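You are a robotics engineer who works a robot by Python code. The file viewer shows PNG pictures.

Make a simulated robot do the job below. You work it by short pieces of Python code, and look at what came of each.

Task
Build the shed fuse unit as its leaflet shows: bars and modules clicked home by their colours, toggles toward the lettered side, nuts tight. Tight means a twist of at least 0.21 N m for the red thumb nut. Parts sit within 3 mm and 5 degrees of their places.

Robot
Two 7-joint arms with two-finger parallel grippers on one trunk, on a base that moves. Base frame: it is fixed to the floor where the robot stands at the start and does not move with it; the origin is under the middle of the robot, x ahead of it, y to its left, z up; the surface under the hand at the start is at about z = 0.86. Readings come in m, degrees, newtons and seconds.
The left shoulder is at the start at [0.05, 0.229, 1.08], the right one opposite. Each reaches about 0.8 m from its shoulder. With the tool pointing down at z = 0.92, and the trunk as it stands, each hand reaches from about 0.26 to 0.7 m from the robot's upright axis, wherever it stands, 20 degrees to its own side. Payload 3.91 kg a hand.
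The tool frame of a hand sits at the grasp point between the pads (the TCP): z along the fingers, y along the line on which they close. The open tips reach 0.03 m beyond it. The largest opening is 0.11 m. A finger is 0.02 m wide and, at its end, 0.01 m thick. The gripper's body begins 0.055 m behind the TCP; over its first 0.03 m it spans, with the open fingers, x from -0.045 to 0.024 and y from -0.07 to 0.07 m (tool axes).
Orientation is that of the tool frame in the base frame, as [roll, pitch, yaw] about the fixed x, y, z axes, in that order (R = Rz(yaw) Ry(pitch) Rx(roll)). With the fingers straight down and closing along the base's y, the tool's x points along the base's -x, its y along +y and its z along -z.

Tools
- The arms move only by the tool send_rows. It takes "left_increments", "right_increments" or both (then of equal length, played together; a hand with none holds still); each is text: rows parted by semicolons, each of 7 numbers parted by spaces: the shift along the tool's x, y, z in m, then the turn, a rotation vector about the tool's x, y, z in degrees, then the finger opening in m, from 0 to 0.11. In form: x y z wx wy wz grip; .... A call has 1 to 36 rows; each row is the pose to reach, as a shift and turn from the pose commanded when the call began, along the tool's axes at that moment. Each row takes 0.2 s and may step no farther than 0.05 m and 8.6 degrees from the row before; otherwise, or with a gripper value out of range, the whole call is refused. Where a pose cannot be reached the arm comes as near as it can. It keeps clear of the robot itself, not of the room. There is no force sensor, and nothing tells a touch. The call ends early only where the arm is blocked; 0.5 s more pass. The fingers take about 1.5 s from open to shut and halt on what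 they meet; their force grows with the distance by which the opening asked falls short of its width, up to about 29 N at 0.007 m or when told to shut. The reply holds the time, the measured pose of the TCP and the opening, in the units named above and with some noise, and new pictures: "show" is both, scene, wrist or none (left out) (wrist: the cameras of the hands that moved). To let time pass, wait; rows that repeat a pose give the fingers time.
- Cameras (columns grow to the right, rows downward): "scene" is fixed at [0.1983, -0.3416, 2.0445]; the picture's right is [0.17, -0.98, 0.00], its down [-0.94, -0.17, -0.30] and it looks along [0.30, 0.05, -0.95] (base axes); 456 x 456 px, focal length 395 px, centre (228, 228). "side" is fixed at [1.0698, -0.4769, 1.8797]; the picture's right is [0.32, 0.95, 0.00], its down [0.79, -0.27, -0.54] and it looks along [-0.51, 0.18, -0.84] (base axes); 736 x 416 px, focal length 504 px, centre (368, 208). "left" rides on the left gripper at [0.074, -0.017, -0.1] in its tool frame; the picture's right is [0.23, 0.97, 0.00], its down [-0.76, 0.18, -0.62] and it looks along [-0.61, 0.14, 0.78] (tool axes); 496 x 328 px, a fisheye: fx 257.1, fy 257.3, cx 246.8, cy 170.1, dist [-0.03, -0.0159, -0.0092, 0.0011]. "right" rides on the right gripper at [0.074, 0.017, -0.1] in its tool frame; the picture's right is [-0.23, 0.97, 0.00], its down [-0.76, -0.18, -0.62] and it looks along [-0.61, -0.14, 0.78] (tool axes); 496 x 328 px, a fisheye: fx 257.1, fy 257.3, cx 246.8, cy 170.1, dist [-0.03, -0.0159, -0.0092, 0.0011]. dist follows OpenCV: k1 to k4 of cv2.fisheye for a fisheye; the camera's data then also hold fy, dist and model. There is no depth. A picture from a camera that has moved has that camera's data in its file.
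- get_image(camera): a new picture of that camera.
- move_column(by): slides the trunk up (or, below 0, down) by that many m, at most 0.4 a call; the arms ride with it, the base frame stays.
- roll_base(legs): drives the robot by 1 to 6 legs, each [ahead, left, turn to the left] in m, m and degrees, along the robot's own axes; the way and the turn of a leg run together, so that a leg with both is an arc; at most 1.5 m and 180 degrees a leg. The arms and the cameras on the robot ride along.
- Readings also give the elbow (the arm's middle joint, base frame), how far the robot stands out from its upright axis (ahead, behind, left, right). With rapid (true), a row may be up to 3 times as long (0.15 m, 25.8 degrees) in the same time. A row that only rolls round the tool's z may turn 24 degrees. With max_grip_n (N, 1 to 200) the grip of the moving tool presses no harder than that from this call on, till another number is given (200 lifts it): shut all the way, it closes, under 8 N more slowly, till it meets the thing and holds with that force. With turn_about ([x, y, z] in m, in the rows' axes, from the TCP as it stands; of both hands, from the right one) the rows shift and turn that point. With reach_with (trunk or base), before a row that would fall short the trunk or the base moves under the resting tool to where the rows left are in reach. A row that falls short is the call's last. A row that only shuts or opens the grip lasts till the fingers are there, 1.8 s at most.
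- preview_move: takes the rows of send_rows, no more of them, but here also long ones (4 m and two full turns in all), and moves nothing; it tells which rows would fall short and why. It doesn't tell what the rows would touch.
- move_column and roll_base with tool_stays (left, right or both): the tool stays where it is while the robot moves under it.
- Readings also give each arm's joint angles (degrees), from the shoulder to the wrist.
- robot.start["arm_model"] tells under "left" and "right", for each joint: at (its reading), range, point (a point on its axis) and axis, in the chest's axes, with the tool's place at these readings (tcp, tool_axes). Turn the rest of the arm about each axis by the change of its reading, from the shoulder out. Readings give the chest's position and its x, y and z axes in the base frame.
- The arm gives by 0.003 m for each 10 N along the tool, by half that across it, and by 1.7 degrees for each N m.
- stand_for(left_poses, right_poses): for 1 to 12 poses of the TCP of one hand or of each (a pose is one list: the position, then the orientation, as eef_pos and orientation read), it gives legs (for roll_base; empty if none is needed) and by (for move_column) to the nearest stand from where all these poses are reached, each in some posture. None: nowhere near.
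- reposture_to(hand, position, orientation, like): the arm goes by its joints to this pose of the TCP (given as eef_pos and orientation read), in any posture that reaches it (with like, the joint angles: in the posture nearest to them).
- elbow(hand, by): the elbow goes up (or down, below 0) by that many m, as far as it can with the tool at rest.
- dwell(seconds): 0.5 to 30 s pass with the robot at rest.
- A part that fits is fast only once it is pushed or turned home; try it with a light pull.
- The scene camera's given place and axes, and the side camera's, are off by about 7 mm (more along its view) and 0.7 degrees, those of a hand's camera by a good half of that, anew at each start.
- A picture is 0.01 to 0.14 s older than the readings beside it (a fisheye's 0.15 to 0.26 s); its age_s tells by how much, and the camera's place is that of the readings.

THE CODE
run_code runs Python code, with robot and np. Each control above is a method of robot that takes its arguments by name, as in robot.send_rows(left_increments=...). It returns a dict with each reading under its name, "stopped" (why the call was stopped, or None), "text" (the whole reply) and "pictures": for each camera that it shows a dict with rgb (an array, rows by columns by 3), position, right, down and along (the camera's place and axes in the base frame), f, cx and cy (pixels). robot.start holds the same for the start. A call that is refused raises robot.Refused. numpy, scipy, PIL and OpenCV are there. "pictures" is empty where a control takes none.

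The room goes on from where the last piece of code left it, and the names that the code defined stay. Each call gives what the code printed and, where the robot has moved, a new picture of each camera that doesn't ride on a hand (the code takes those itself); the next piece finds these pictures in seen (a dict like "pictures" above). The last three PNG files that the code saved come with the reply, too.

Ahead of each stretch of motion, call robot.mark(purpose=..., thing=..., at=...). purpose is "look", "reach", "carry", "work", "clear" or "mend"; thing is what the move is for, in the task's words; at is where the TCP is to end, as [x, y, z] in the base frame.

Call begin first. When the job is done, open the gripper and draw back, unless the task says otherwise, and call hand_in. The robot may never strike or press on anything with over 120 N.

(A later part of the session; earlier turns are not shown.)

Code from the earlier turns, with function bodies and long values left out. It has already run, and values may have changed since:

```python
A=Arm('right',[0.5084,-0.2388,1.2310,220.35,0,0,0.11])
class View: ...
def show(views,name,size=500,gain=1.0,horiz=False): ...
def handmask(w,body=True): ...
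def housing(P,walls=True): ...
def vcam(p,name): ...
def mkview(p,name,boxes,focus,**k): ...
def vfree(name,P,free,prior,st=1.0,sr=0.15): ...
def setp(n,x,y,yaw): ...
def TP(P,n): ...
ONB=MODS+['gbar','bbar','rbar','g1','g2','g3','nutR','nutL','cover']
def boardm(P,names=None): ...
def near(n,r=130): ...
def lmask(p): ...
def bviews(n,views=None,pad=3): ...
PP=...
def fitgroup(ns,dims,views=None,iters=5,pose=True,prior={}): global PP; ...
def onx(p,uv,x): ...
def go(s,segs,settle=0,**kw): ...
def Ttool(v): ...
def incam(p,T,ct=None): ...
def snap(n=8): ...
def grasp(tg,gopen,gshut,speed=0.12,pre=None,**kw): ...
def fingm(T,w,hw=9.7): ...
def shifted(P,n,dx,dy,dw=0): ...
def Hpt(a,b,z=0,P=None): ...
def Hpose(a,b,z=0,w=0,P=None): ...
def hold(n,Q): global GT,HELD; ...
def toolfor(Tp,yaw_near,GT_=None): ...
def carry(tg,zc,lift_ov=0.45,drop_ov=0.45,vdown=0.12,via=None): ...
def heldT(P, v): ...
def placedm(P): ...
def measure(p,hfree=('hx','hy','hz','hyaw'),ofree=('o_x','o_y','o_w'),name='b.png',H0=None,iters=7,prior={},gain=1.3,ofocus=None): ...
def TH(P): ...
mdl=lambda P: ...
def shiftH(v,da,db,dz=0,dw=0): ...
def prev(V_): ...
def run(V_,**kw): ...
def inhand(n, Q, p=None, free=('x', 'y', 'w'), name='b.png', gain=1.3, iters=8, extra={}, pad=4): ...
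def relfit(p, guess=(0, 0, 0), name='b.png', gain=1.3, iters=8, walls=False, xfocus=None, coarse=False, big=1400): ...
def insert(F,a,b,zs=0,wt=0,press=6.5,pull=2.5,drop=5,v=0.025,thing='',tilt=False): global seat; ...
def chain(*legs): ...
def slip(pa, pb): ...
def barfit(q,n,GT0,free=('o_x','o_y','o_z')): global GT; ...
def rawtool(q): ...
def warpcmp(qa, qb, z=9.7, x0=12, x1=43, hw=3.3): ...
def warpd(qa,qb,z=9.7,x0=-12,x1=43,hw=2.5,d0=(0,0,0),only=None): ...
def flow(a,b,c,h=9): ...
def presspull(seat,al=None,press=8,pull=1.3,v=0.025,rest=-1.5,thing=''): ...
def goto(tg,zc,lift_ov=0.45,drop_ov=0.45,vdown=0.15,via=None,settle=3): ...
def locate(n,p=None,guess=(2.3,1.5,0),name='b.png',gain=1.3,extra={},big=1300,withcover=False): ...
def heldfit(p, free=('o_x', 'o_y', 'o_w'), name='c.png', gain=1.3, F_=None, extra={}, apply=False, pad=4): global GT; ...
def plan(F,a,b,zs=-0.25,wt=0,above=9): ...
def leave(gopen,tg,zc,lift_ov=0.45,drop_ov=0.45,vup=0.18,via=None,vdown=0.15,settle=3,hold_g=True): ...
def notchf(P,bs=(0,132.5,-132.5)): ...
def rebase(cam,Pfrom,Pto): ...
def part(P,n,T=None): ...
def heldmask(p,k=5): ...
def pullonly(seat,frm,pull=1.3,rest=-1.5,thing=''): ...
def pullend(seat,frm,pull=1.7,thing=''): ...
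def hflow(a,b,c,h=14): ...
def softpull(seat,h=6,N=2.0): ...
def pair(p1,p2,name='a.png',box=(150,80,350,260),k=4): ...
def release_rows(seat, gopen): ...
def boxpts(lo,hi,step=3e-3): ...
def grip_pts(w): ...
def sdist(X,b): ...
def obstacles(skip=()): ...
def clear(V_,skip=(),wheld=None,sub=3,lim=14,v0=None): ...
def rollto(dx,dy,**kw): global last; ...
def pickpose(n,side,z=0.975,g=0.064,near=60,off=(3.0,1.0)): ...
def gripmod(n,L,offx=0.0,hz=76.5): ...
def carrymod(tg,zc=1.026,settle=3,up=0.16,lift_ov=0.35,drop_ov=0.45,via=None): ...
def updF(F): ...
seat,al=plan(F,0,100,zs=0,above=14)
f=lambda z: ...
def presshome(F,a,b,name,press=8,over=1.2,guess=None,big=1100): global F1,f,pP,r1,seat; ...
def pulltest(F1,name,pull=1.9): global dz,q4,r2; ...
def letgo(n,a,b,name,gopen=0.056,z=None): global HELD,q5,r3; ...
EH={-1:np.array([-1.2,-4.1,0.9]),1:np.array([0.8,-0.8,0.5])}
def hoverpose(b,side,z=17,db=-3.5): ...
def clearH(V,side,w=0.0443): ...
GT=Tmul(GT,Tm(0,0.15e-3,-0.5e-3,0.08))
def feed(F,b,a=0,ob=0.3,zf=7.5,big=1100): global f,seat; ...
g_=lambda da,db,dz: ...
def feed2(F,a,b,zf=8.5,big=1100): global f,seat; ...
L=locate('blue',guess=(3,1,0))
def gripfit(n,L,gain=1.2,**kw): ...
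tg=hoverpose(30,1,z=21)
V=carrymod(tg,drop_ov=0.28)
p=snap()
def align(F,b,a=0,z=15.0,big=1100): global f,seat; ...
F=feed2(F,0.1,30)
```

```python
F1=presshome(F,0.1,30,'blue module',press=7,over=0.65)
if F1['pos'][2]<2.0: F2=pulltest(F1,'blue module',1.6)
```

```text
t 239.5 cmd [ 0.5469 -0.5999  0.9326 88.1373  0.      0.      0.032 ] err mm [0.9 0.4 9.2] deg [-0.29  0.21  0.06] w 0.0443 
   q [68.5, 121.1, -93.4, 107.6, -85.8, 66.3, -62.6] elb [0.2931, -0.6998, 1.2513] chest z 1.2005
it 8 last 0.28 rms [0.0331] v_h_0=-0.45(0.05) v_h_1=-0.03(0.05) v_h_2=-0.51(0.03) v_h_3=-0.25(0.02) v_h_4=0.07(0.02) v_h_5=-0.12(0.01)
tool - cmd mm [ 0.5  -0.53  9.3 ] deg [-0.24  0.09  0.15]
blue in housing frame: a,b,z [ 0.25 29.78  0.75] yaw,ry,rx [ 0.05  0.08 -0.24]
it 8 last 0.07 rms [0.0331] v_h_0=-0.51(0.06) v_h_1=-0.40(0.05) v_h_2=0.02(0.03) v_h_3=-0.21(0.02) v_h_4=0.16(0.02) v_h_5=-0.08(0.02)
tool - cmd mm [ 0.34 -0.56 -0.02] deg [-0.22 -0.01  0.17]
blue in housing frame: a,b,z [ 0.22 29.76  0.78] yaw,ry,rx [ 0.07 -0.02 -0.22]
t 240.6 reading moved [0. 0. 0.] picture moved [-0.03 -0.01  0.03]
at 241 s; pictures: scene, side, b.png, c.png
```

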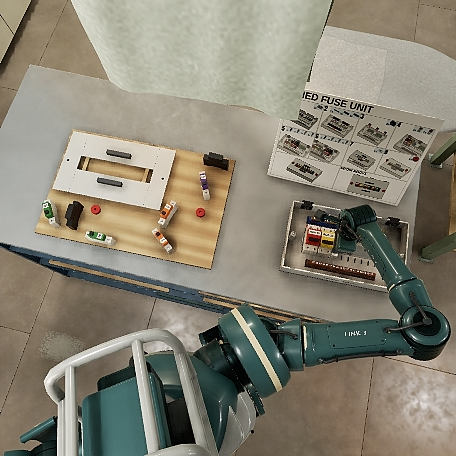

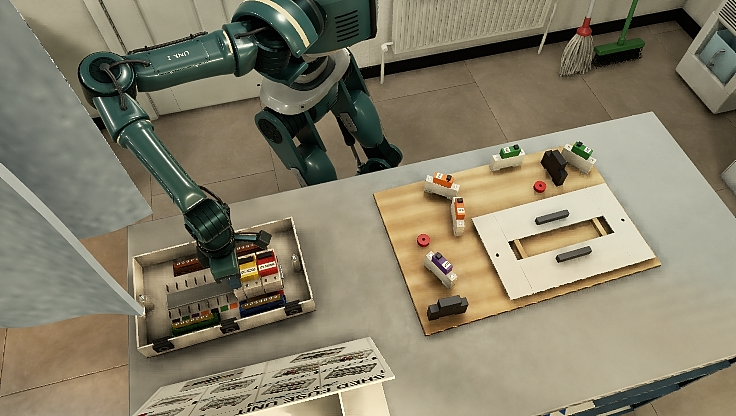

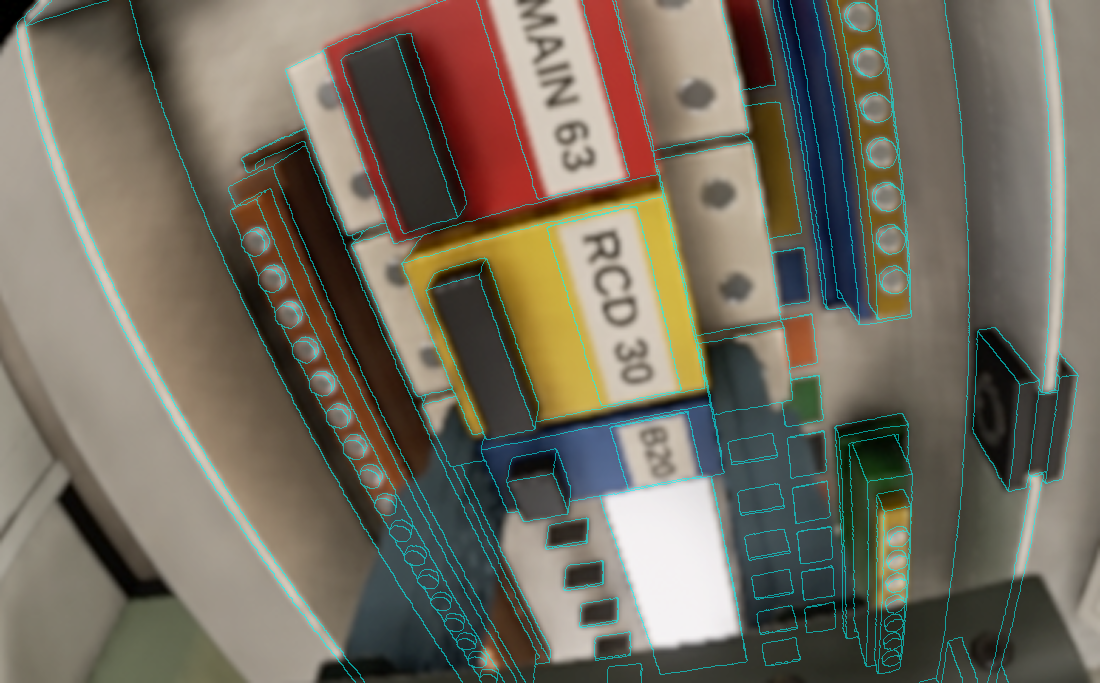

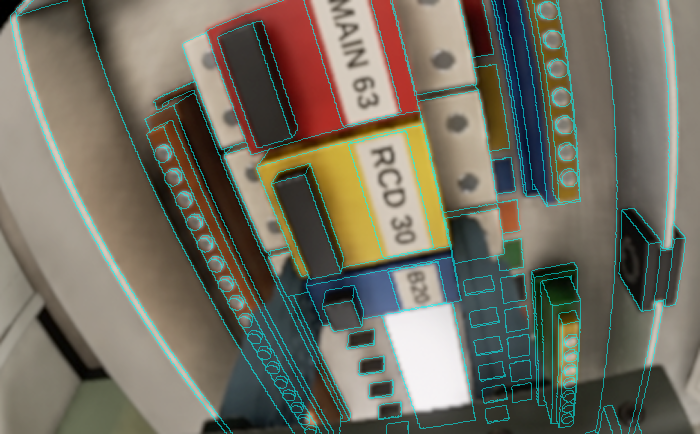

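```python
def nextpick(n,side,name,near=60,guess=(3,1,0),zc=0.985):
    global tg,L
    tg=pickpose(n,side,near=near); V=goto(tg,zc,lift_ov=0.25,drop_ov=0.5)
    if not prev(V): return None
    res=clear(V)
    if min(x[0] for x in res.values())<2.0: print('too close'); return None
    robot.mark(purpose='reach',thing=name,at=[tg[0],tg[1],0.941])
    run(V); p=snap(); L=locate(n,guess=guess); return L
F3=letgo('blue',0,30,'blue module',z=0.7)
if (F3['Th'][1]-F2['Th'][1])[2]>0.0007: L=nextpick('orangeA',1,'first orange module')
```

```text
it 7 last 0.06 rms [0.0358] v_h_0=-0.28(0.05) v_h_1=-0.32(0.05) v_h_2=-0.22(0.03) v_h_3=-0.24(0.02) v_h_4=0.20(0.01) v_h_5=-0.02(0.01)
tool - cmd mm [ 0.5  -0.65  1.29] deg [-0.27 -0.07  0.15]
t 241.4 w 0.0564 spring-back: reading [-0.1 -0.5 -0.1] picture [ 0.16 -0.08  1.31]
it 6 last 1.54 rms [0.0456] o_x=-0.02(0.14) o_y=0.04(0.36) o_z=-0.12(0.48) o_w=0.40(0.40)
blue left at [-0.02 30.04  0.58  0.4 ]
18 rows: every row is in reach
P:yellow/finger 3.6@0.0; P:blue/finger 3.6@0.0
t 245.1 cmd [ 0.5526 -0.0901  0.975  71.844   0.      0.      0.064 ] err mm [0.9 0.3 0.6] deg [-0.22  0.28  0.06] w 0.0634 
   q [74.9, 40.1, -74.8, 89.3, -101.4, 95.4, 15.6] elb [0.5221, -0.3858, 1.1405] chest z 1.202
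it 7 last 0.57 rms [0.0312] v_h_0=0.80(0.20) v_h_1=0.07(0.19) v_h_2=1.90(0.12) v_h_3=0.07(0.06) v_h_4=0.20(0.05) v_h_5=0.34(0.03)
tool - cmd mm [ 3.46 -0.58 -1.58] deg [-0.13 -0.35 -0.14]
it 4 last 0.07 rms [0.0358] orangeA_x=555.58(0.08) orangeA_y=-89.02(0.07) orangeA_w=-17.60(0.23)
orangeA moved from the first estimate [np.float64(-0.03), np.float64(0.09), np.float64(0.55)] cmd frame [551.44 -88.18 865.59] -17.47
at 245 s; pictures: scene, side, b.png
```

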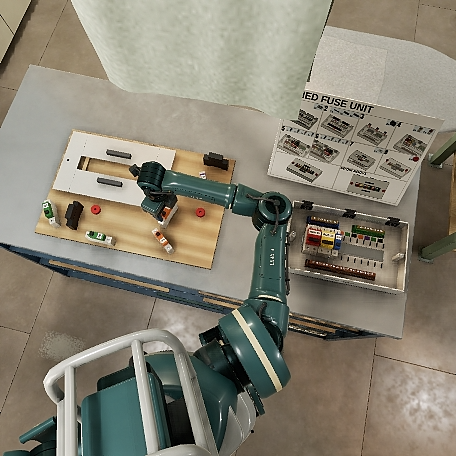

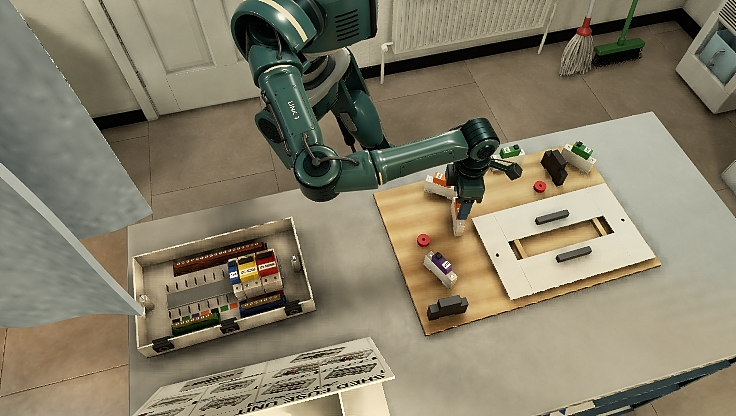

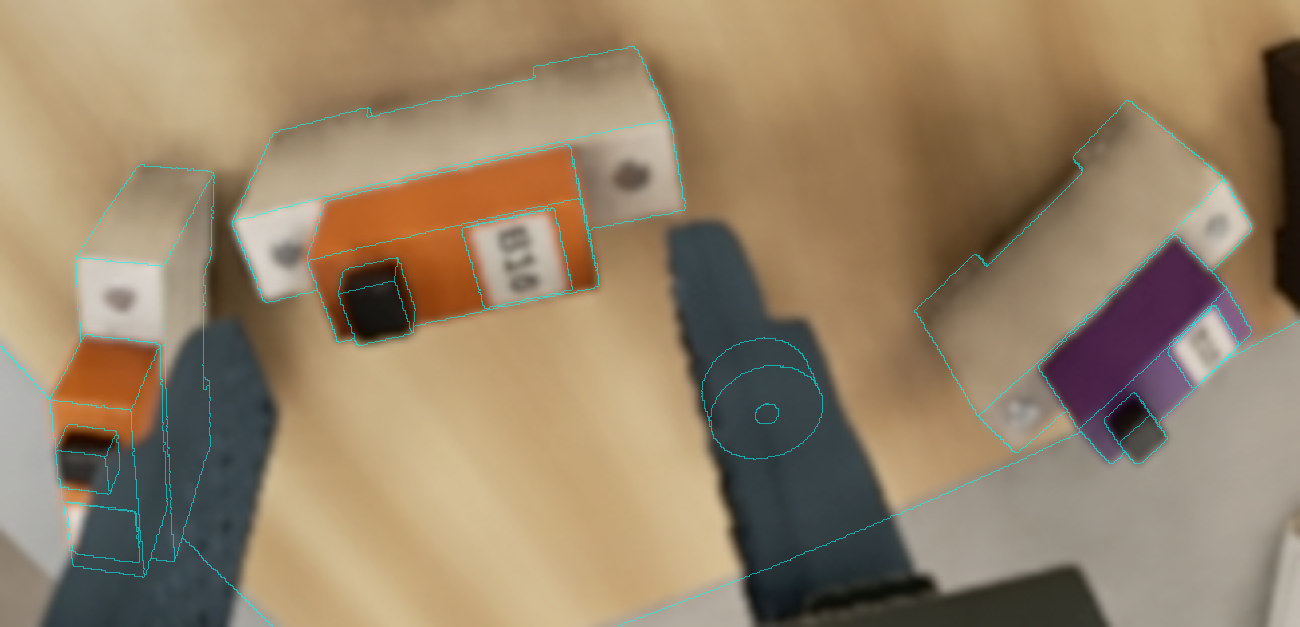

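```python
def gripfit(n,L,gain=1.2,**kw):
    L=dict(L); L['pos']=L['pos'].copy(); zb=0.5*(np.clip(L['pos'][2]*1e3,863.5,866)+864.6); L['pos'][2]=zb/1e3
    Q=gripmod(n,L,**kw); Qf=inhand(n,Q,free=('x','y','z','w'),gain=gain); hold(n,Qf)
    zin=0.4*(GT[1][2]*1e3+0.7)+0.6*77.2; Q[n+'_z']=A.v[2]*1e3-zin-PP['bz']; Q=inhand(n,Q,free=('x','y','w'),gain=gain); hold(n,Q); ONB.remove(n); return Q
Q=gripfit('orangeA',L)
tg=hoverpose(10,1,z=21); V=carrymod(tg,drop_ov=0.28); prev(V); res=clearH(V,1)
```

```text
orangeA/finger 3.9@1.0
t 246.9 cmd [ 0.552  -0.0883  0.9416 72.5336  0.      0.      0.032 ] err mm [ 2.  -0.3  1.8] deg [-0.26  0.19 -0.23] w 0.0444 
   q [72.0, 39.5, -76.2, 87.9, -103.7, 91.9, 14.6] elb [0.5177, -0.3848, 1.1298] chest z 1.202
it 8 last 0.2 rms [0.0264] orangeA_x=551.50(0.12) orangeA_y=-89.04(0.14) orangeA_z=1.03(0.21) orangeA_w=-17.31(0.15)
in hand: origin [-0.8  -0.24 76.57] 
 [[ 0.0027  1.      0.    ]
 [ 1.     -0.0027  0.    ]
 [ 0.      0.     -1.    ]]
it 6 last 0.04 rms [0.0261] orangeA_x=551.22(0.07) orangeA_y=-89.46(0.04) orangeA_w=-17.33(0.17)
in hand: origin [-1.28 -0.38 77.23] 
 [[ 0.0024  1.      0.    ]
 [ 1.     -0.0024  0.    ]
 [ 0.      0.     -1.    ]]
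22 rows: every row is in reach
board/held 0.4@0.0; P:blue/finger 4.4@19.0; P:blue/held 5.5@17.7; H:rib/held 10.4@19.0; P:yellow/held 11.0@14.3; P:red/held 11.5@13.3; orangeB/held 12.2@0.0
at 247 s; pictures: scene, side, b.png
```

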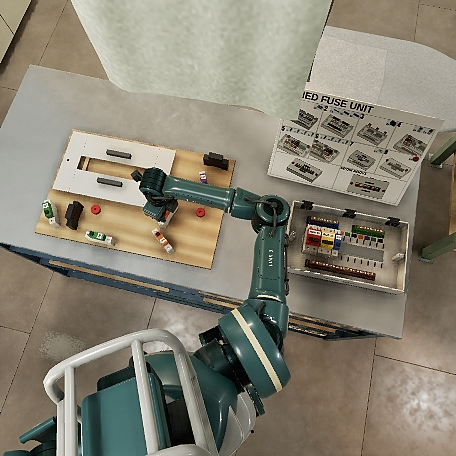

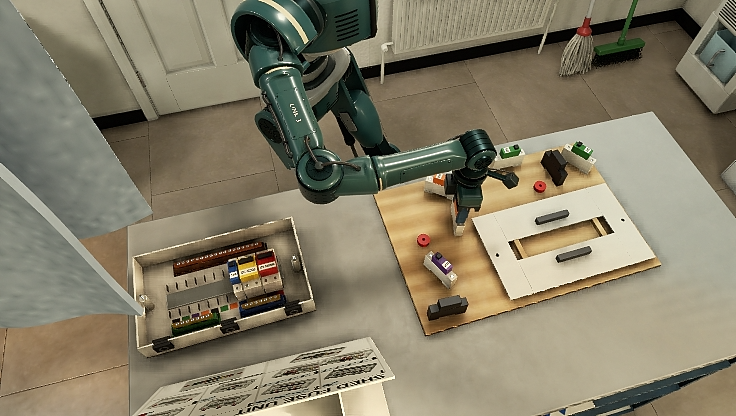

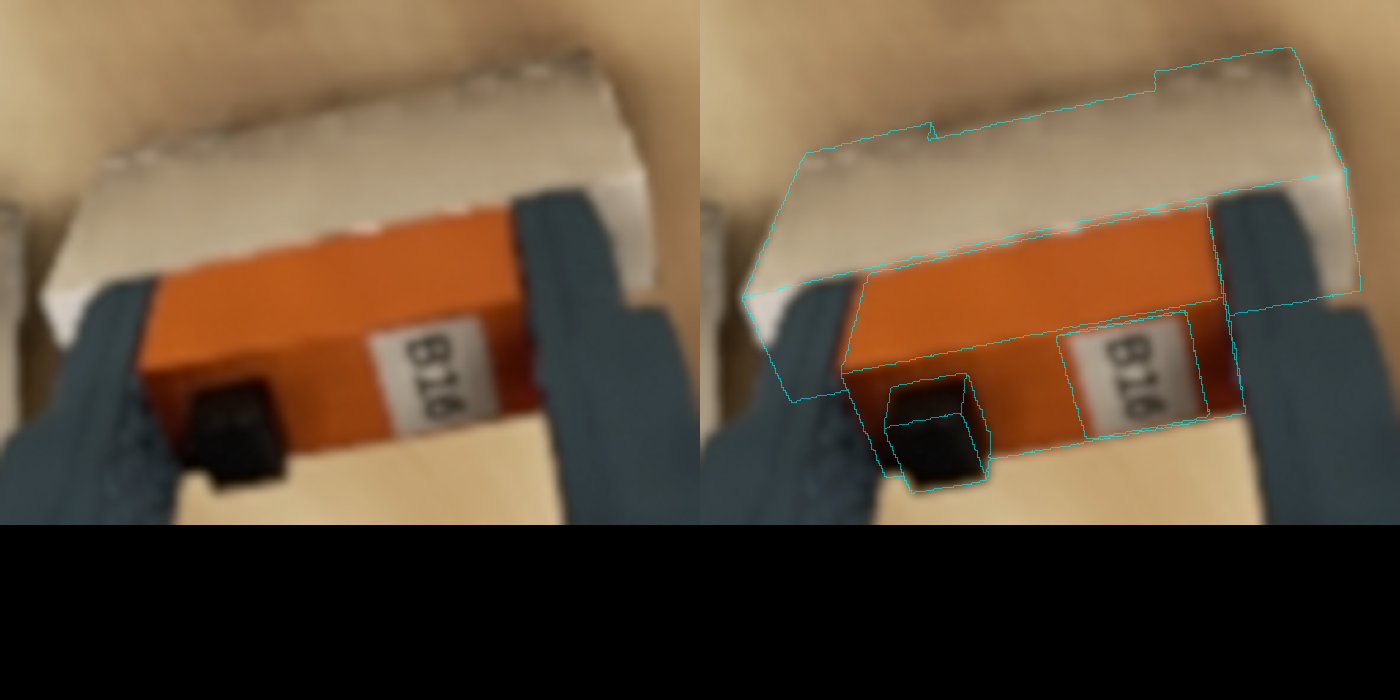

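```python
EH[1]=np.array([0.5,-0.6,0.95])
def carryin(b,side,name,z=15.5,b_off=-0.15,zc=1.026,go=True):
    global F,tg
    t1=hoverpose(b,side,z=z+9,db=-3.5); t2=hoverpose(b,side,z=z+2.5,db=b_off); tg=hoverpose(b,side,z=z,db=b_off)
    V0=carrymod(t1,zc=zc,drop_ov=0.28,settle=0)
    V=np.vstack([V0[:-1],t1+(t2-t1)*0.1,t1+(t2-t1)*0.55,t2,shiftH(tg,0,0,0.8),tg,tg,tg,tg])
    if not prev(V): return None
    res=clearH(V,side)
    if min(x[0] for k,x in res.items() if k[0]!='board')<0.5: print('too close'); return None
    if not go: return V
    robot.mark(purpose='carry',thing=name+', to its slot',at=[tg[0],tg[1],tg[2]-z/1e3])
    run(V); p=snap(); F=relfit(p,guess=EH[side],walls=True,coarse=True,big=1200); heldfit(p,free=('o_x','o_y','o_w'),gain=1.2); return F
F=carryin(10,1,'first orange module')
```

```text
26 rows: every row is in reach
board/held 0.4@0.0; P:blue/finger 0.7@21.0; P:blue/held 2.1@21.0; H:rib/held 4.9@23.0; P:yellow/held 11.6@14.3; H:rail/held 11.7@23.0; P:red/held 12.0@13.3; orangeB/held 12.2@0.0
t 252.2 cmd [ 0.546  -0.6199  0.9558 88.2613 -0.      0.      0.032 ] err mm [0.7 0.5 1.5] deg [-0.2   0.11  0.24] w 0.0444 
   q [75.5, 123.8, -94.7, 106.0, -86.8, 71.9, -66.7] elb [0.2786, -0.7062, 1.2397] chest z 1.2025
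it 5 last 0.06 rms [0.032] v_h_0=-0.38(0.06) v_h_1=-0.88(0.06) v_h_2=0.05(0.04) v_h_3=-0.15(0.02) v_h_4=0.19(0.02) v_h_5=-0.21(0.02)
tool - cmd mm [ 0.65 -0.25  0.57] deg [-0.15  0.02  0.28]
orangeA in housing frame: a,b,z [ 0.12 10.01 15.13] yaw,ry,rx [ 0.28  0.02 -0.15]
it 2 last 0.07 rms [0.0381] o_x=-0.09(0.08) o_y=-0.06(0.10) o_w=-0.10(0.34)
refit: in tool [-1.34 -0.48 77.23] in housing [ 0.03  9.95 15.13] [ 0.18  0.02 -0.15]
at 252 s; pictures: scene, side, b.png, c.png
```

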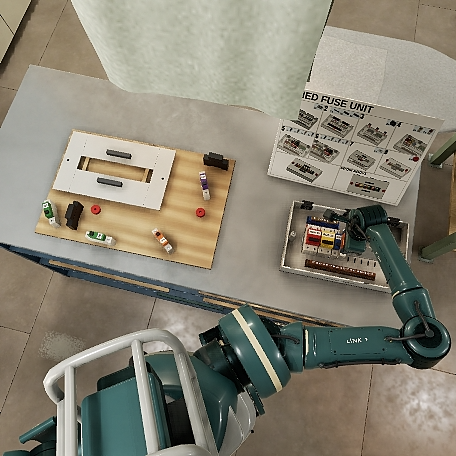

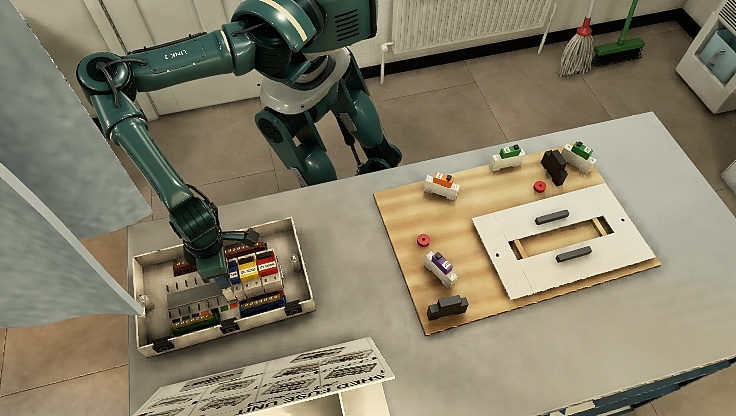

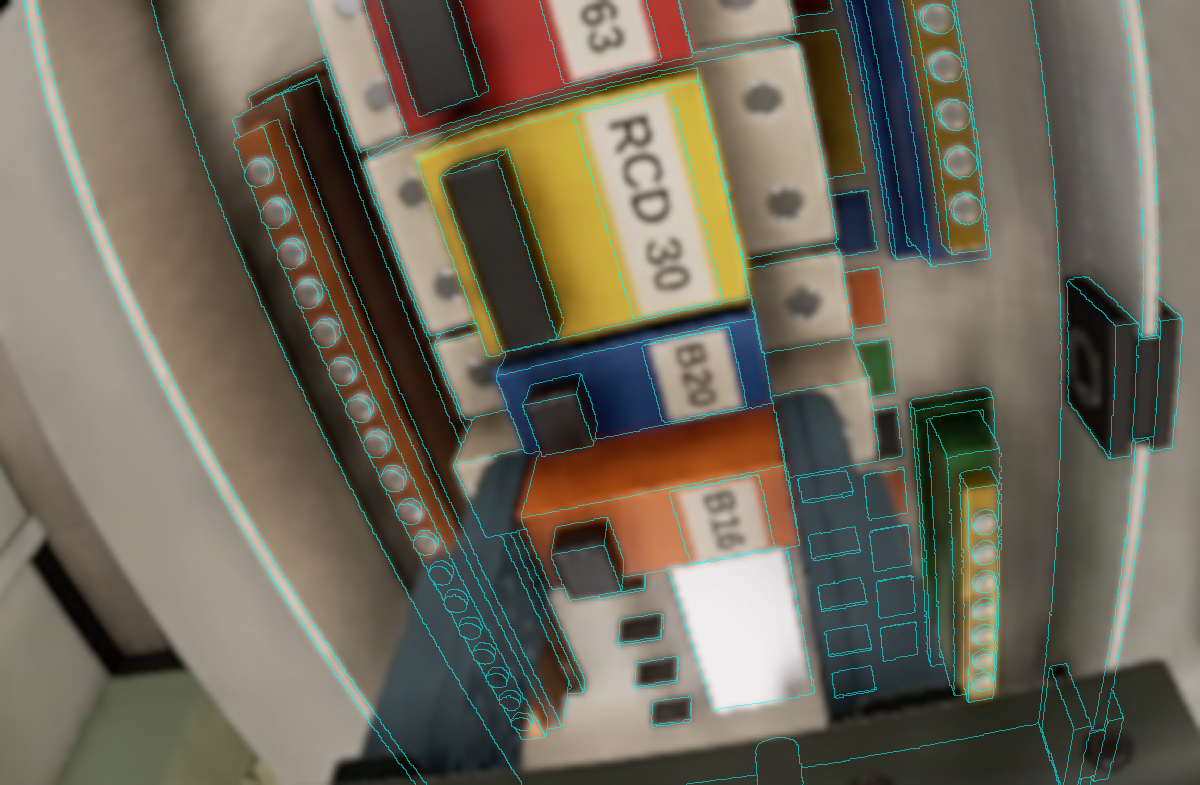

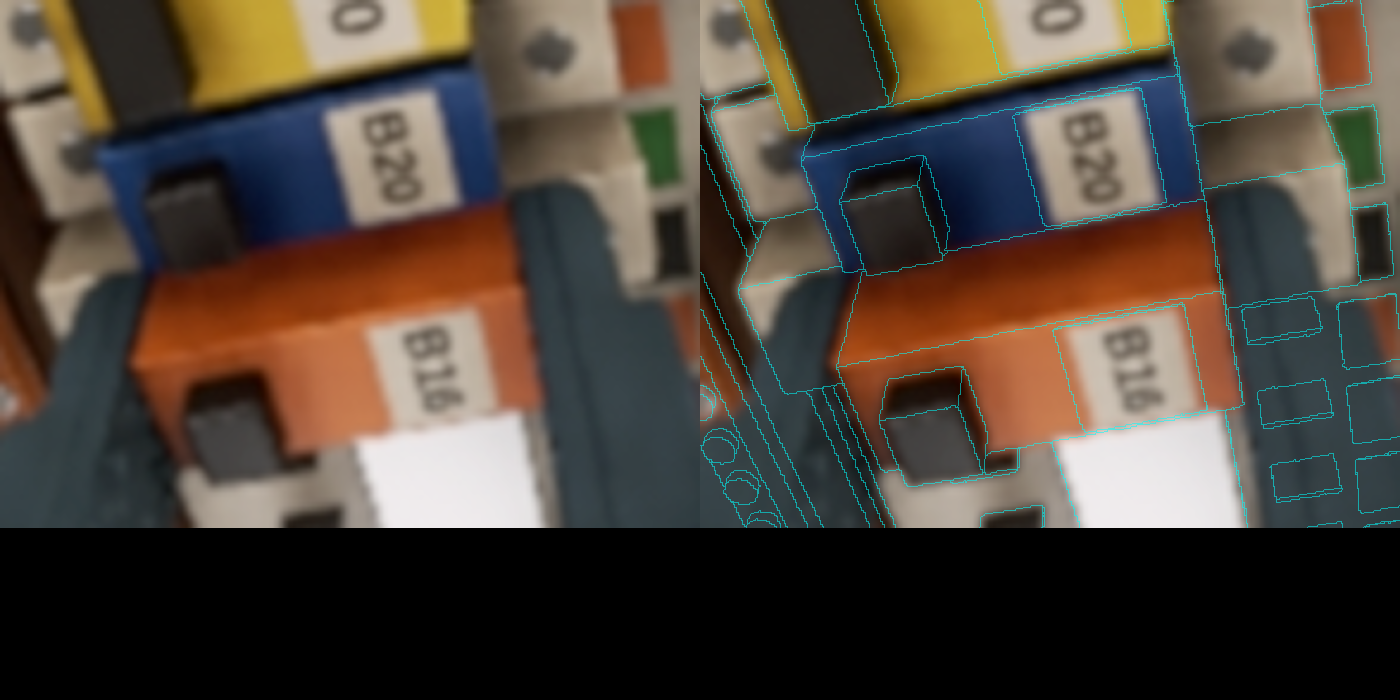

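```python
def finish(b,name,a=0.15,db=-0.2):
    global F,F1,F2
    a_=F['pos'][0]+0.7*(a-F['pos'][0]); b_=F['pos'][1]+0.8*(b+db-F['pos'][1])
    F=feed2(F,a_,b_,big=900)
    if F['pos'][2]>10.6: print('CAUGHT'); return False
    F1=presshome(F,a,b+db,name,press=7,over=0.65)
    if F1['pos'][2]>2.0: print('NOT DOWN'); return False
    F2=pulltest(F1,name,1.6); return F2['pos'][2]-F1['pos'][2]<0.3
ok=finish(10,'first orange module'); print(ok)
```

```text
t 253.5 cmd [ 0.546  -0.6201  0.9492 87.9801 -0.      0.      0.032 ] err mm [0.5 0.8 1.6] deg [-0.3   0.11 -0.18] w 0.0444 
   q [75.4, 123.6, -95.8, 105.9, -87.0, 70.8, -66.2] elb [0.2747, -0.7065, 1.2398] chest z 1.2025
it 3 last 0.05 rms [0.0329] v_h_0=-0.58(0.05) v_h_1=0.37(0.06) v_h_2=-0.04(0.03) v_h_3=-0.10(0.02) v_h_4=-0.05(0.02) v_h_5=-0.08(0.01)
tool - cmd mm [-0.12 -0.49  1.3 ] deg [-0.08  0.11  0.03]
orangeA in housing frame: a,b,z [-0.75  9.67  9.22] yaw,ry,rx [-0.25  0.11 -0.08]
t 255.2 cmd [ 0.5466 -0.6199  0.9329 87.9801  0.      0.      0.032 ] err mm [ 1.1  1.3 10.5] deg [-0.4   0.01 -0.18] w 0.0444 
   q [75.0, 122.6, -97.3, 105.1, -87.3, 69.0, -66.1] elb [0.2811, -0.7081, 1.2401] chest z 1.2025
it 8 last 0.12 rms [0.0339] v_h_0=-0.05(0.06) v_h_1=-0.12(0.06) v_h_2=-0.74(0.03) v_h_3=-0.20(0.02) v_h_4=0.09(0.02) v_h_5=0.04(0.02)
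tool - cmd mm [ 0.09 -0.34  9.08] deg [-0.22 -0.04  0.03]
orangeA in housing frame: a,b,z [0.25 9.77 0.79] yaw,ry,rx [-0.25 -0.05 -0.22]
it 7 last 0.05 rms [0.0331] v_h_0=-0.16(0.06) v_h_1=-0.43(0.06) v_h_2=0.01(0.03) v_h_3=-0.19(0.02) v_h_4=0.08(0.02) v_h_5=0.02(0.02)
tool - cmd mm [ 0.11 -0.35 -0.31] deg [-0.21 -0.02  0.04]
orangeA in housing frame: a,b,z [0.24 9.78 0.78] yaw,ry,rx [-0.25 -0.03 -0.21]
t 256.3 reading moved [0. 0. 0.] picture moved [-0.01  0.01 -0.  ]
True
at 256 s; pictures: scene, side, b.png, c.png
```

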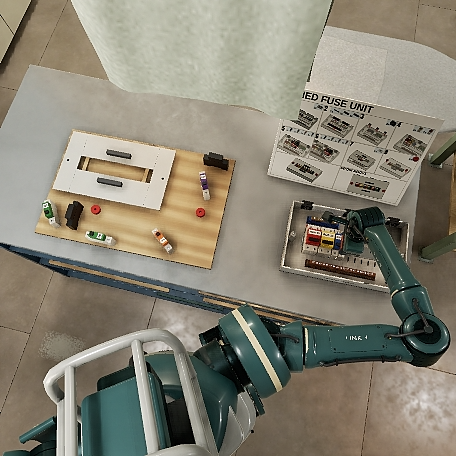

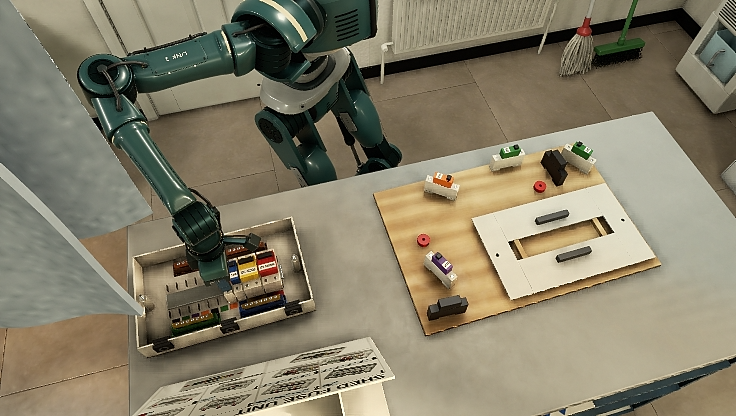

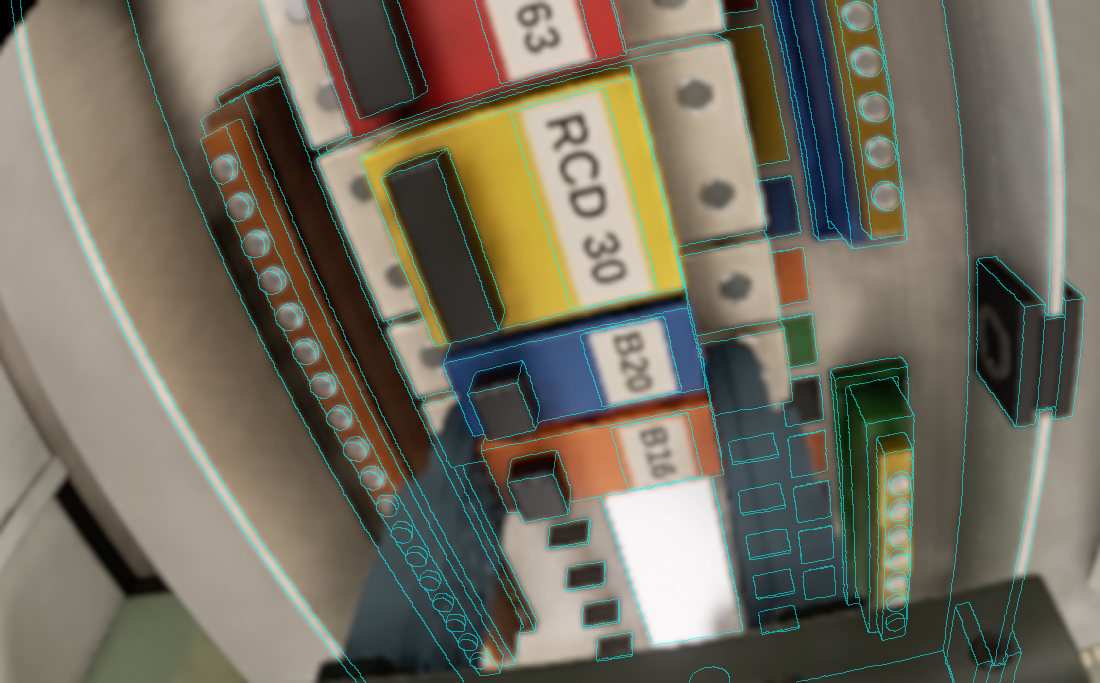

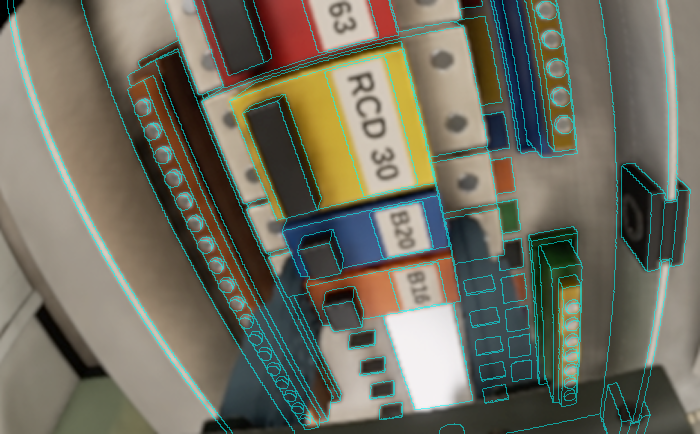

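```python
F3=letgo('orangeA',0,10,'first orange module',z=0.7)
if (F3['Th'][1]-F2['Th'][1])[2]>0.0007: L=nextpick('greenA',1,'first green module',near=30)
```

```text
it 7 last 0.03 rms [0.0357] v_h_0=-0.14(0.05) v_h_1=-0.31(0.05) v_h_2=-0.49(0.03) v_h_3=-0.24(0.02) v_h_4=0.15(0.01) v_h_5=0.09(0.01)
tool - cmd mm [ 0.33 -0.27  1.22] deg [-0.28 -0.1   0.02]
t 257.1 w 0.0566 spring-back: reading [-0.2 -0.6  0.3] picture [0.21 0.08 1.53]
it 6 last 0.41 rms [0.044] o_x=0.24(0.18) o_y=0.79(0.40) o_z=0.62(0.55) o_w=0.15(0.42)
orangeA left at [ 0.24 10.79  1.32  0.15]
23 rows: every row is in reach
P:blue/finger 3.9@0.0; P:orangeA/finger 3.9@0.0; greenA/finger 8.5@19.0
t 262.6 cmd [ 0.4432  0.0933  0.975  -4.4932  0.      0.      0.064 ] err mm [1.1 1.9 0.7] deg [ 0.12  0.29 -0.11] w 0.0645 
   q [80.8, 4.3, -80.6, 60.2, -102.0, 92.8, 99.8] elb [0.4529, -0.2061, 1.1538] chest z 1.202
it 4 last 0.07 rms [0.0307] v_h_0=2.77(0.11) v_h_1=-3.60(0.14) v_h_2=-1.57(0.09) v_h_3=-0.30(0.04) v_h_4=-0.40(0.03) v_h_5=0.26(0.02)
tool - cmd mm [ 5.56 -1.78 -0.6 ] deg [ 0.24  0.24 -0.45]
it 2 last 0.04 rms [0.0306] greenA_x=445.96(0.04) greenA_y=94.36(0.05) greenA_w=-94.27(0.16)
greenA moved from the first estimate [np.float64(-0.24), np.float64(0.1), np.float64(0.23)] cmd frame [440.84  95.67 864.58] -93.82
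at 263 s; pictures: scene, side, b.png
```

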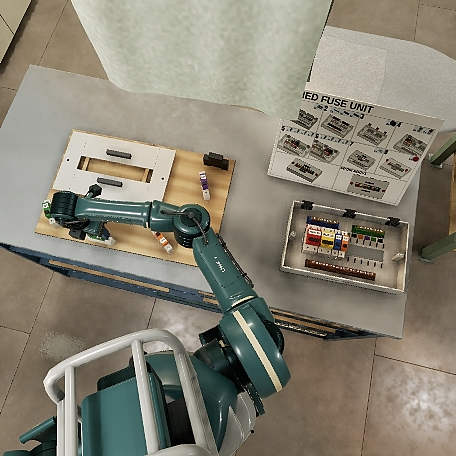

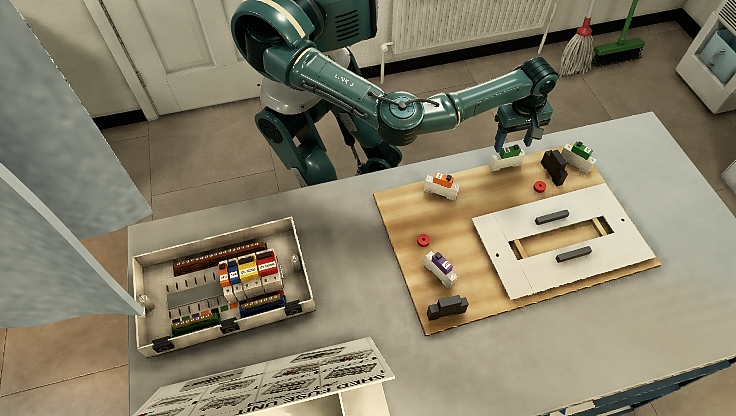

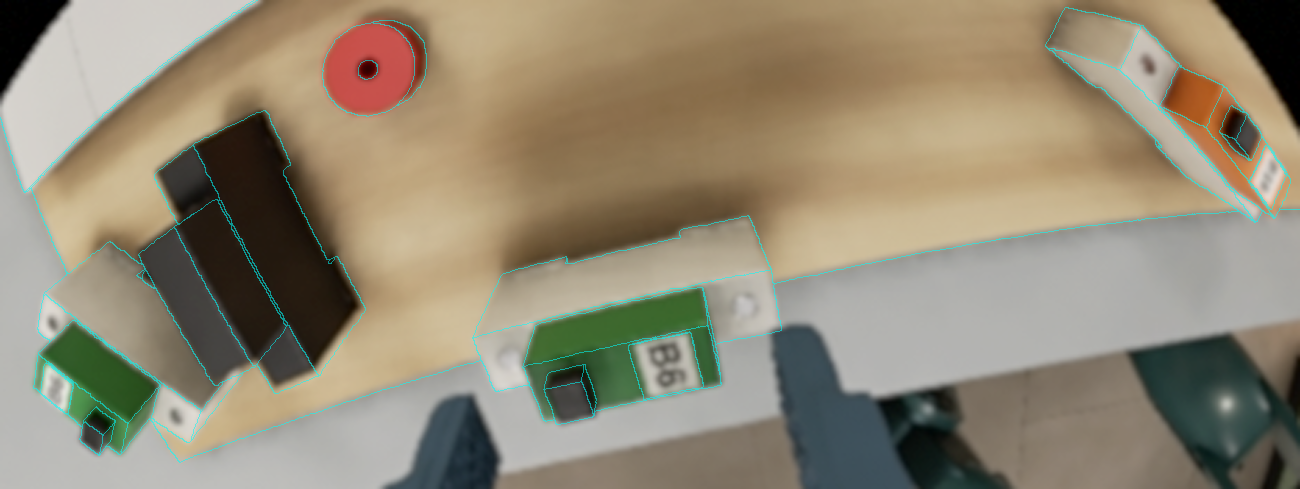

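```python
Q=gripfit('greenA',L); V=carryin(-10,1,'first green module',go=False,b_off=-0.3)
```

```text
greenA/finger 3.4@1.0
t 264.6 cmd [ 0.4408  0.0951  0.9411 -3.8176  0.      0.      0.032 ] err mm [-0.1 -0.1 -0.3] deg [ 0.01  0.2  -0.18] w 0.0443 
   q [78.0, 3.3, -82.3, 58.4, -103.6, 89.5, 98.7] elb [0.4484, -0.2057, 1.1384] chest z 1.202
it 5 last 0.03 rms [0.0317] greenA_x=440.14(0.12) greenA_y=96.14(0.08) greenA_z=-0.38(0.19) greenA_w=-93.66(0.14)
in hand: origin [-0.72 -0.97 77.47] 
 [[ 0.0027  1.      0.    ]
 [ 1.     -0.0027  0.    ]
 [ 0.      0.     -1.    ]]
it 6 last 0.06 rms [0.0314] greenA_x=440.06(0.04) greenA_y=96.16(0.07) greenA_w=-93.70(0.14)
in hand: origin [-0.81 -0.99 77.59] 
 [[ 0.002  1.     0.   ]
 [ 1.    -0.002  0.   ]
 [ 0.     0.    -1.   ]]
31 rows: every row is in reach
board/held -0.5@0.0; P:orangeA/finger 1.3@26.0; P:orangeA/held 2.3@26.0; H:rib/held 4.9@28.0; orangeB/held 11.2@7.0; P:red/held 11.4@17.0; H:rail/held 11.7@28.0; P:blue/held 12.6@19.3; P:yellow/held 13.0@17.7
at 265 s; pictures: scene, side, b.png
```

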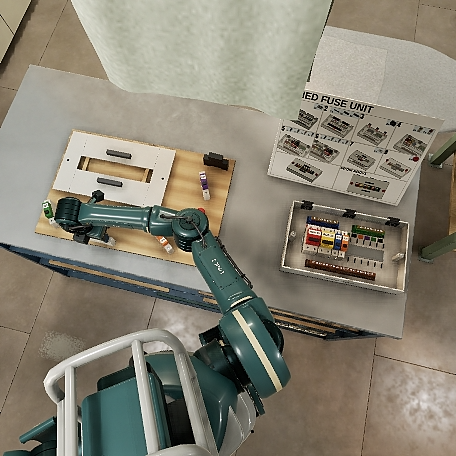

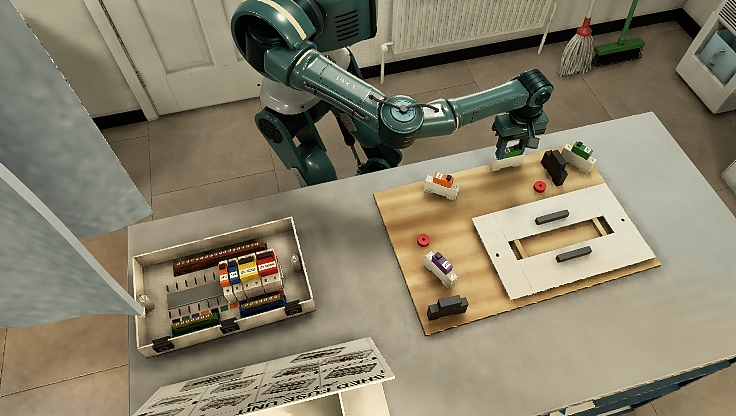

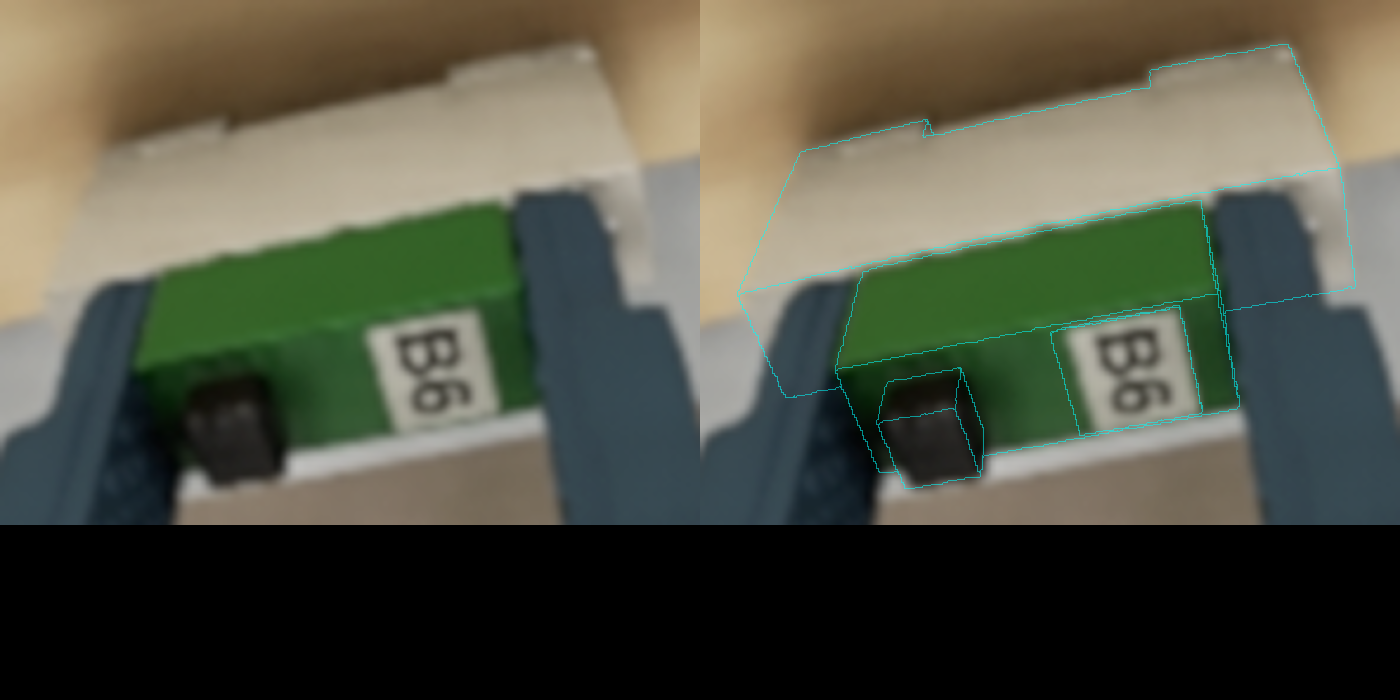

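```python
def fixy(y=-0.38):
    global GT
    GT=(GT[0],np.array([GT[1][0],y*1e-3,GT[1][2]]))
fixy(); F=carryin(-10,1,'first green module',b_off=-0.3)
```

```text
31 rows: every row is in reach
board/held -0.5@0.0; P:orangeA/finger 1.3@26.0; P:orangeA/held 2.3@26.0; H:rib/held 4.9@28.0; orangeB/held 11.2@7.0; P:red/held 11.4@17.0; H:rail/held 11.7@28.0; P:blue/held 12.5@19.3; P:yellow/held 13.0@17.7
t 270.9 cmd [ 0.5454 -0.6405  0.9561 88.287  -0.      0.      0.032 ] err mm [2.5 0.7 2. ] deg [-0.09  0.4  -0.19] w 0.0443 
   q [78.0, 125.2, -94.8, 103.4, -86.6, 74.6, -70.4] elb [0.265, -0.7073, 1.2305] chest z 1.1954
it 8 last 0.11 rms [0.0314] v_h_0=0.38(0.07) v_h_1=-0.86(0.07) v_h_2=-0.95(0.04) v_h_3=-0.15(0.02) v_h_4=-0.03(0.02) v_h_5=0.02(0.02)
tool - cmd mm [1.08 0.28 1.36] deg [-0.14  0.05 -0.03]
greenA in housing frame: a,b,z [ 0.49 -9.59 15.92] yaw,ry,rx [-0.03  0.05 -0.14]
it 4 last 0.07 rms [0.0426] o_x=-0.15(0.08) o_y=-0.09(0.11) o_w=-0.08(0.29)
refit: in tool [-0.9  -0.53 77.59] in housing [ 0.35 -9.69 15.92] [-0.11  0.04 -0.14]
at 271 s; pictures: scene, side, b.png, c.png
```

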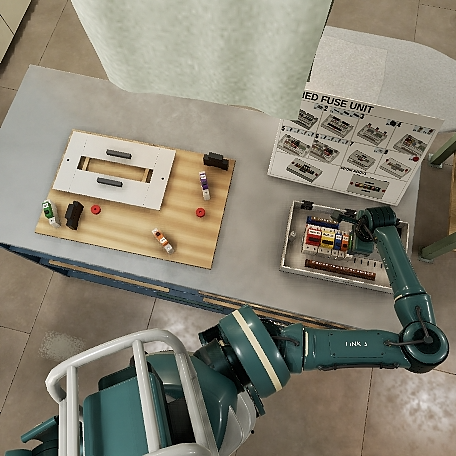

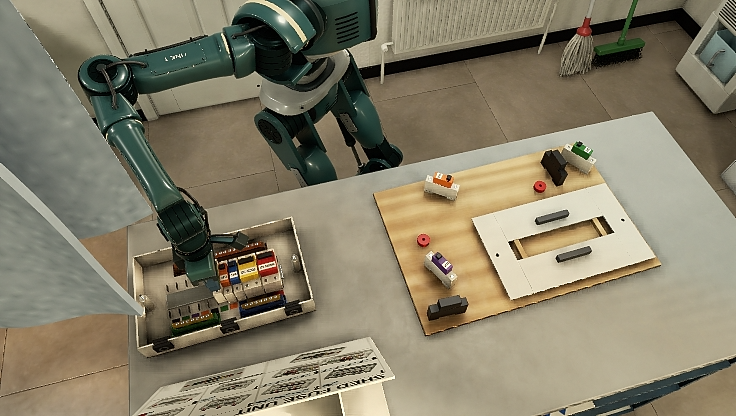

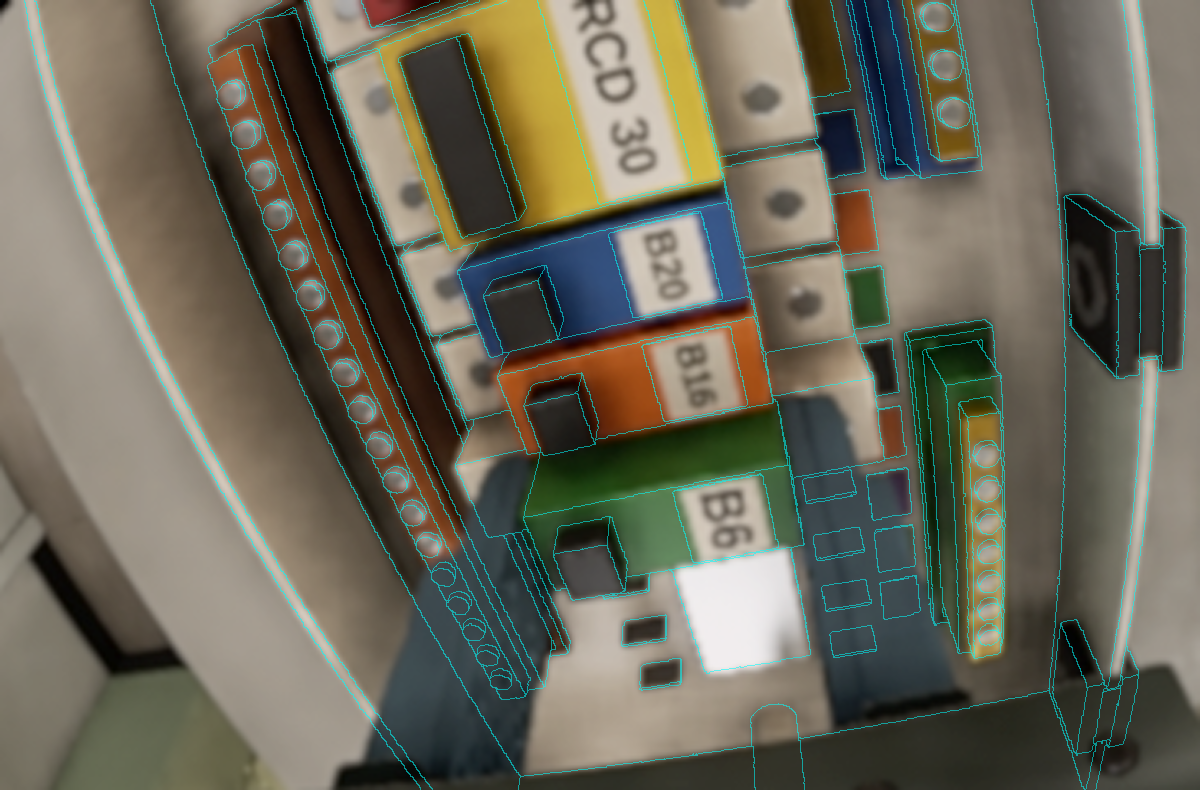

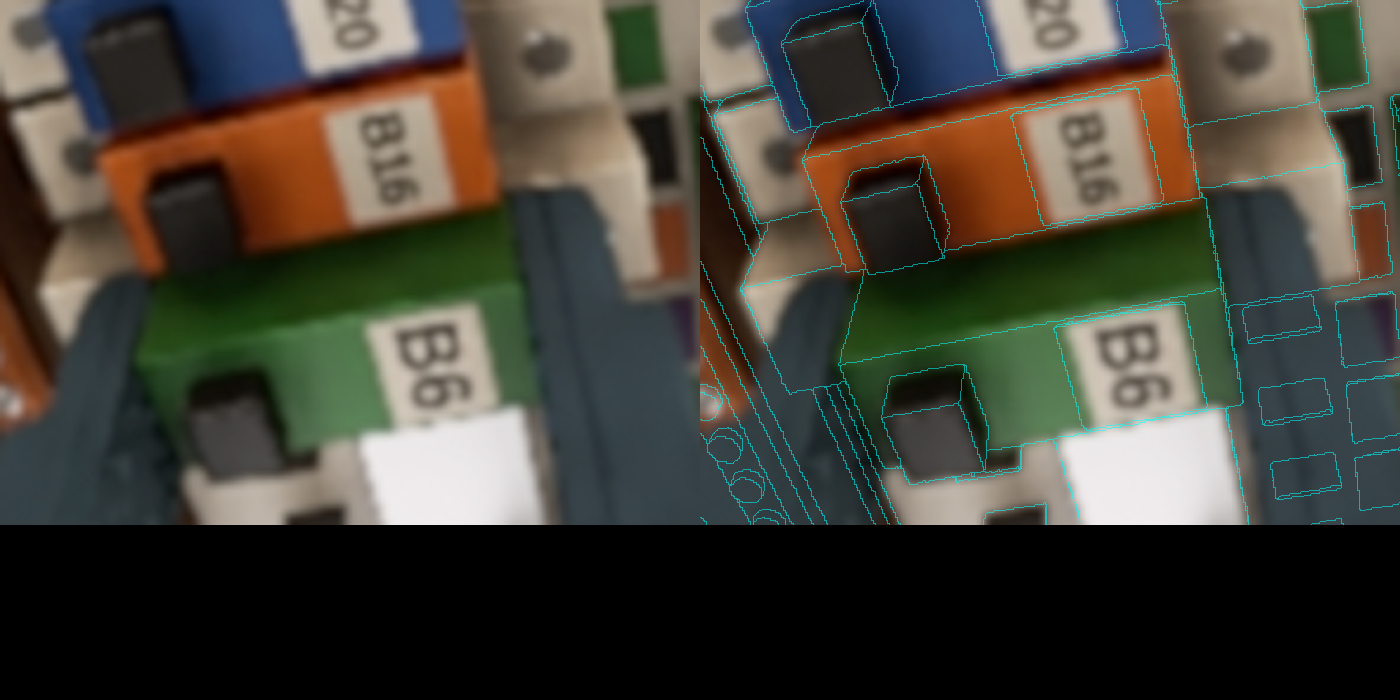

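```python
ok=finish(-10,'first green module',a=0.25,db=-0.15); print(ok)
```

```text
t 272.2 cmd [ 0.5452 -0.6409  0.9487 88.287  -0.      0.      0.032 ] err mm [1.7 0.4 1.7] deg [-0.09  0.4  -0.19] w 0.0443 
   q [77.9, 124.9, -96.1, 103.2, -86.9, 73.3, -70.3] elb [0.2704, -0.7095, 1.226] chest z 1.1954
it 7 last 0.03 rms [0.0318] v_h_0=0.85(0.06) v_h_1=-0.34(0.06) v_h_2=0.03(0.04) v_h_3=-0.16(0.02) v_h_4=-0.19(0.02) v_h_5=-0.05(0.02)
tool - cmd mm [1.48 0.15 1.66] deg [-0.1   0.21 -0.08]
greenA in housing frame: a,b,z [  0.51 -10.12   8.79] yaw,ry,rx [-0.08  0.21 -0.11]
t 273.9 cmd [ 0.5451 -0.641   0.9329 88.287   0.      0.      0.032 ] err mm [1.3 1.8 9.8] deg [-0.2   0.01 -0.19] w 0.0443 
   q [77.8, 124.4, -97.7, 102.7, -87.1, 71.3, -70.4] elb [0.2718, -0.7067, 1.2278] chest z 1.1961
it 8 last 0.21 rms [0.0324] v_h_0=-0.49(0.06) v_h_1=0.35(0.05) v_h_2=0.08(0.03) v_h_3=-0.07(0.02) v_h_4=0.06(0.02) v_h_5=0.17(0.02)
tool - cmd mm [ 1.03 -0.18  8.91] deg [-0.11 -0.13 -0.1 ]
greenA in housing frame: a,b,z [  0.35 -10.48   0.25] yaw,ry,rx [-0.1  -0.14 -0.1 ]
it 8 last 0.06 rms [0.0324] v_h_0=-0.15(0.06) v_h_1=-0.15(0.05) v_h_2=-0.01(0.03) v_h_3=-0.08(0.02) v_h_4=0.07(0.02) v_h_5=0.18(0.02)
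tool - cmd mm [ 1.02 -0.18  0.08] deg [-0.12 -0.14 -0.1 ]
greenA in housing frame: a,b,z [  0.35 -10.5    0.27] yaw,ry,rx [-0.1  -0.14 -0.11]
t 275.0 reading moved [0. 0. 0.] picture moved [-0.   -0.02  0.02]
True
at 275 s; pictures: scene, side, b.png, c.png
```

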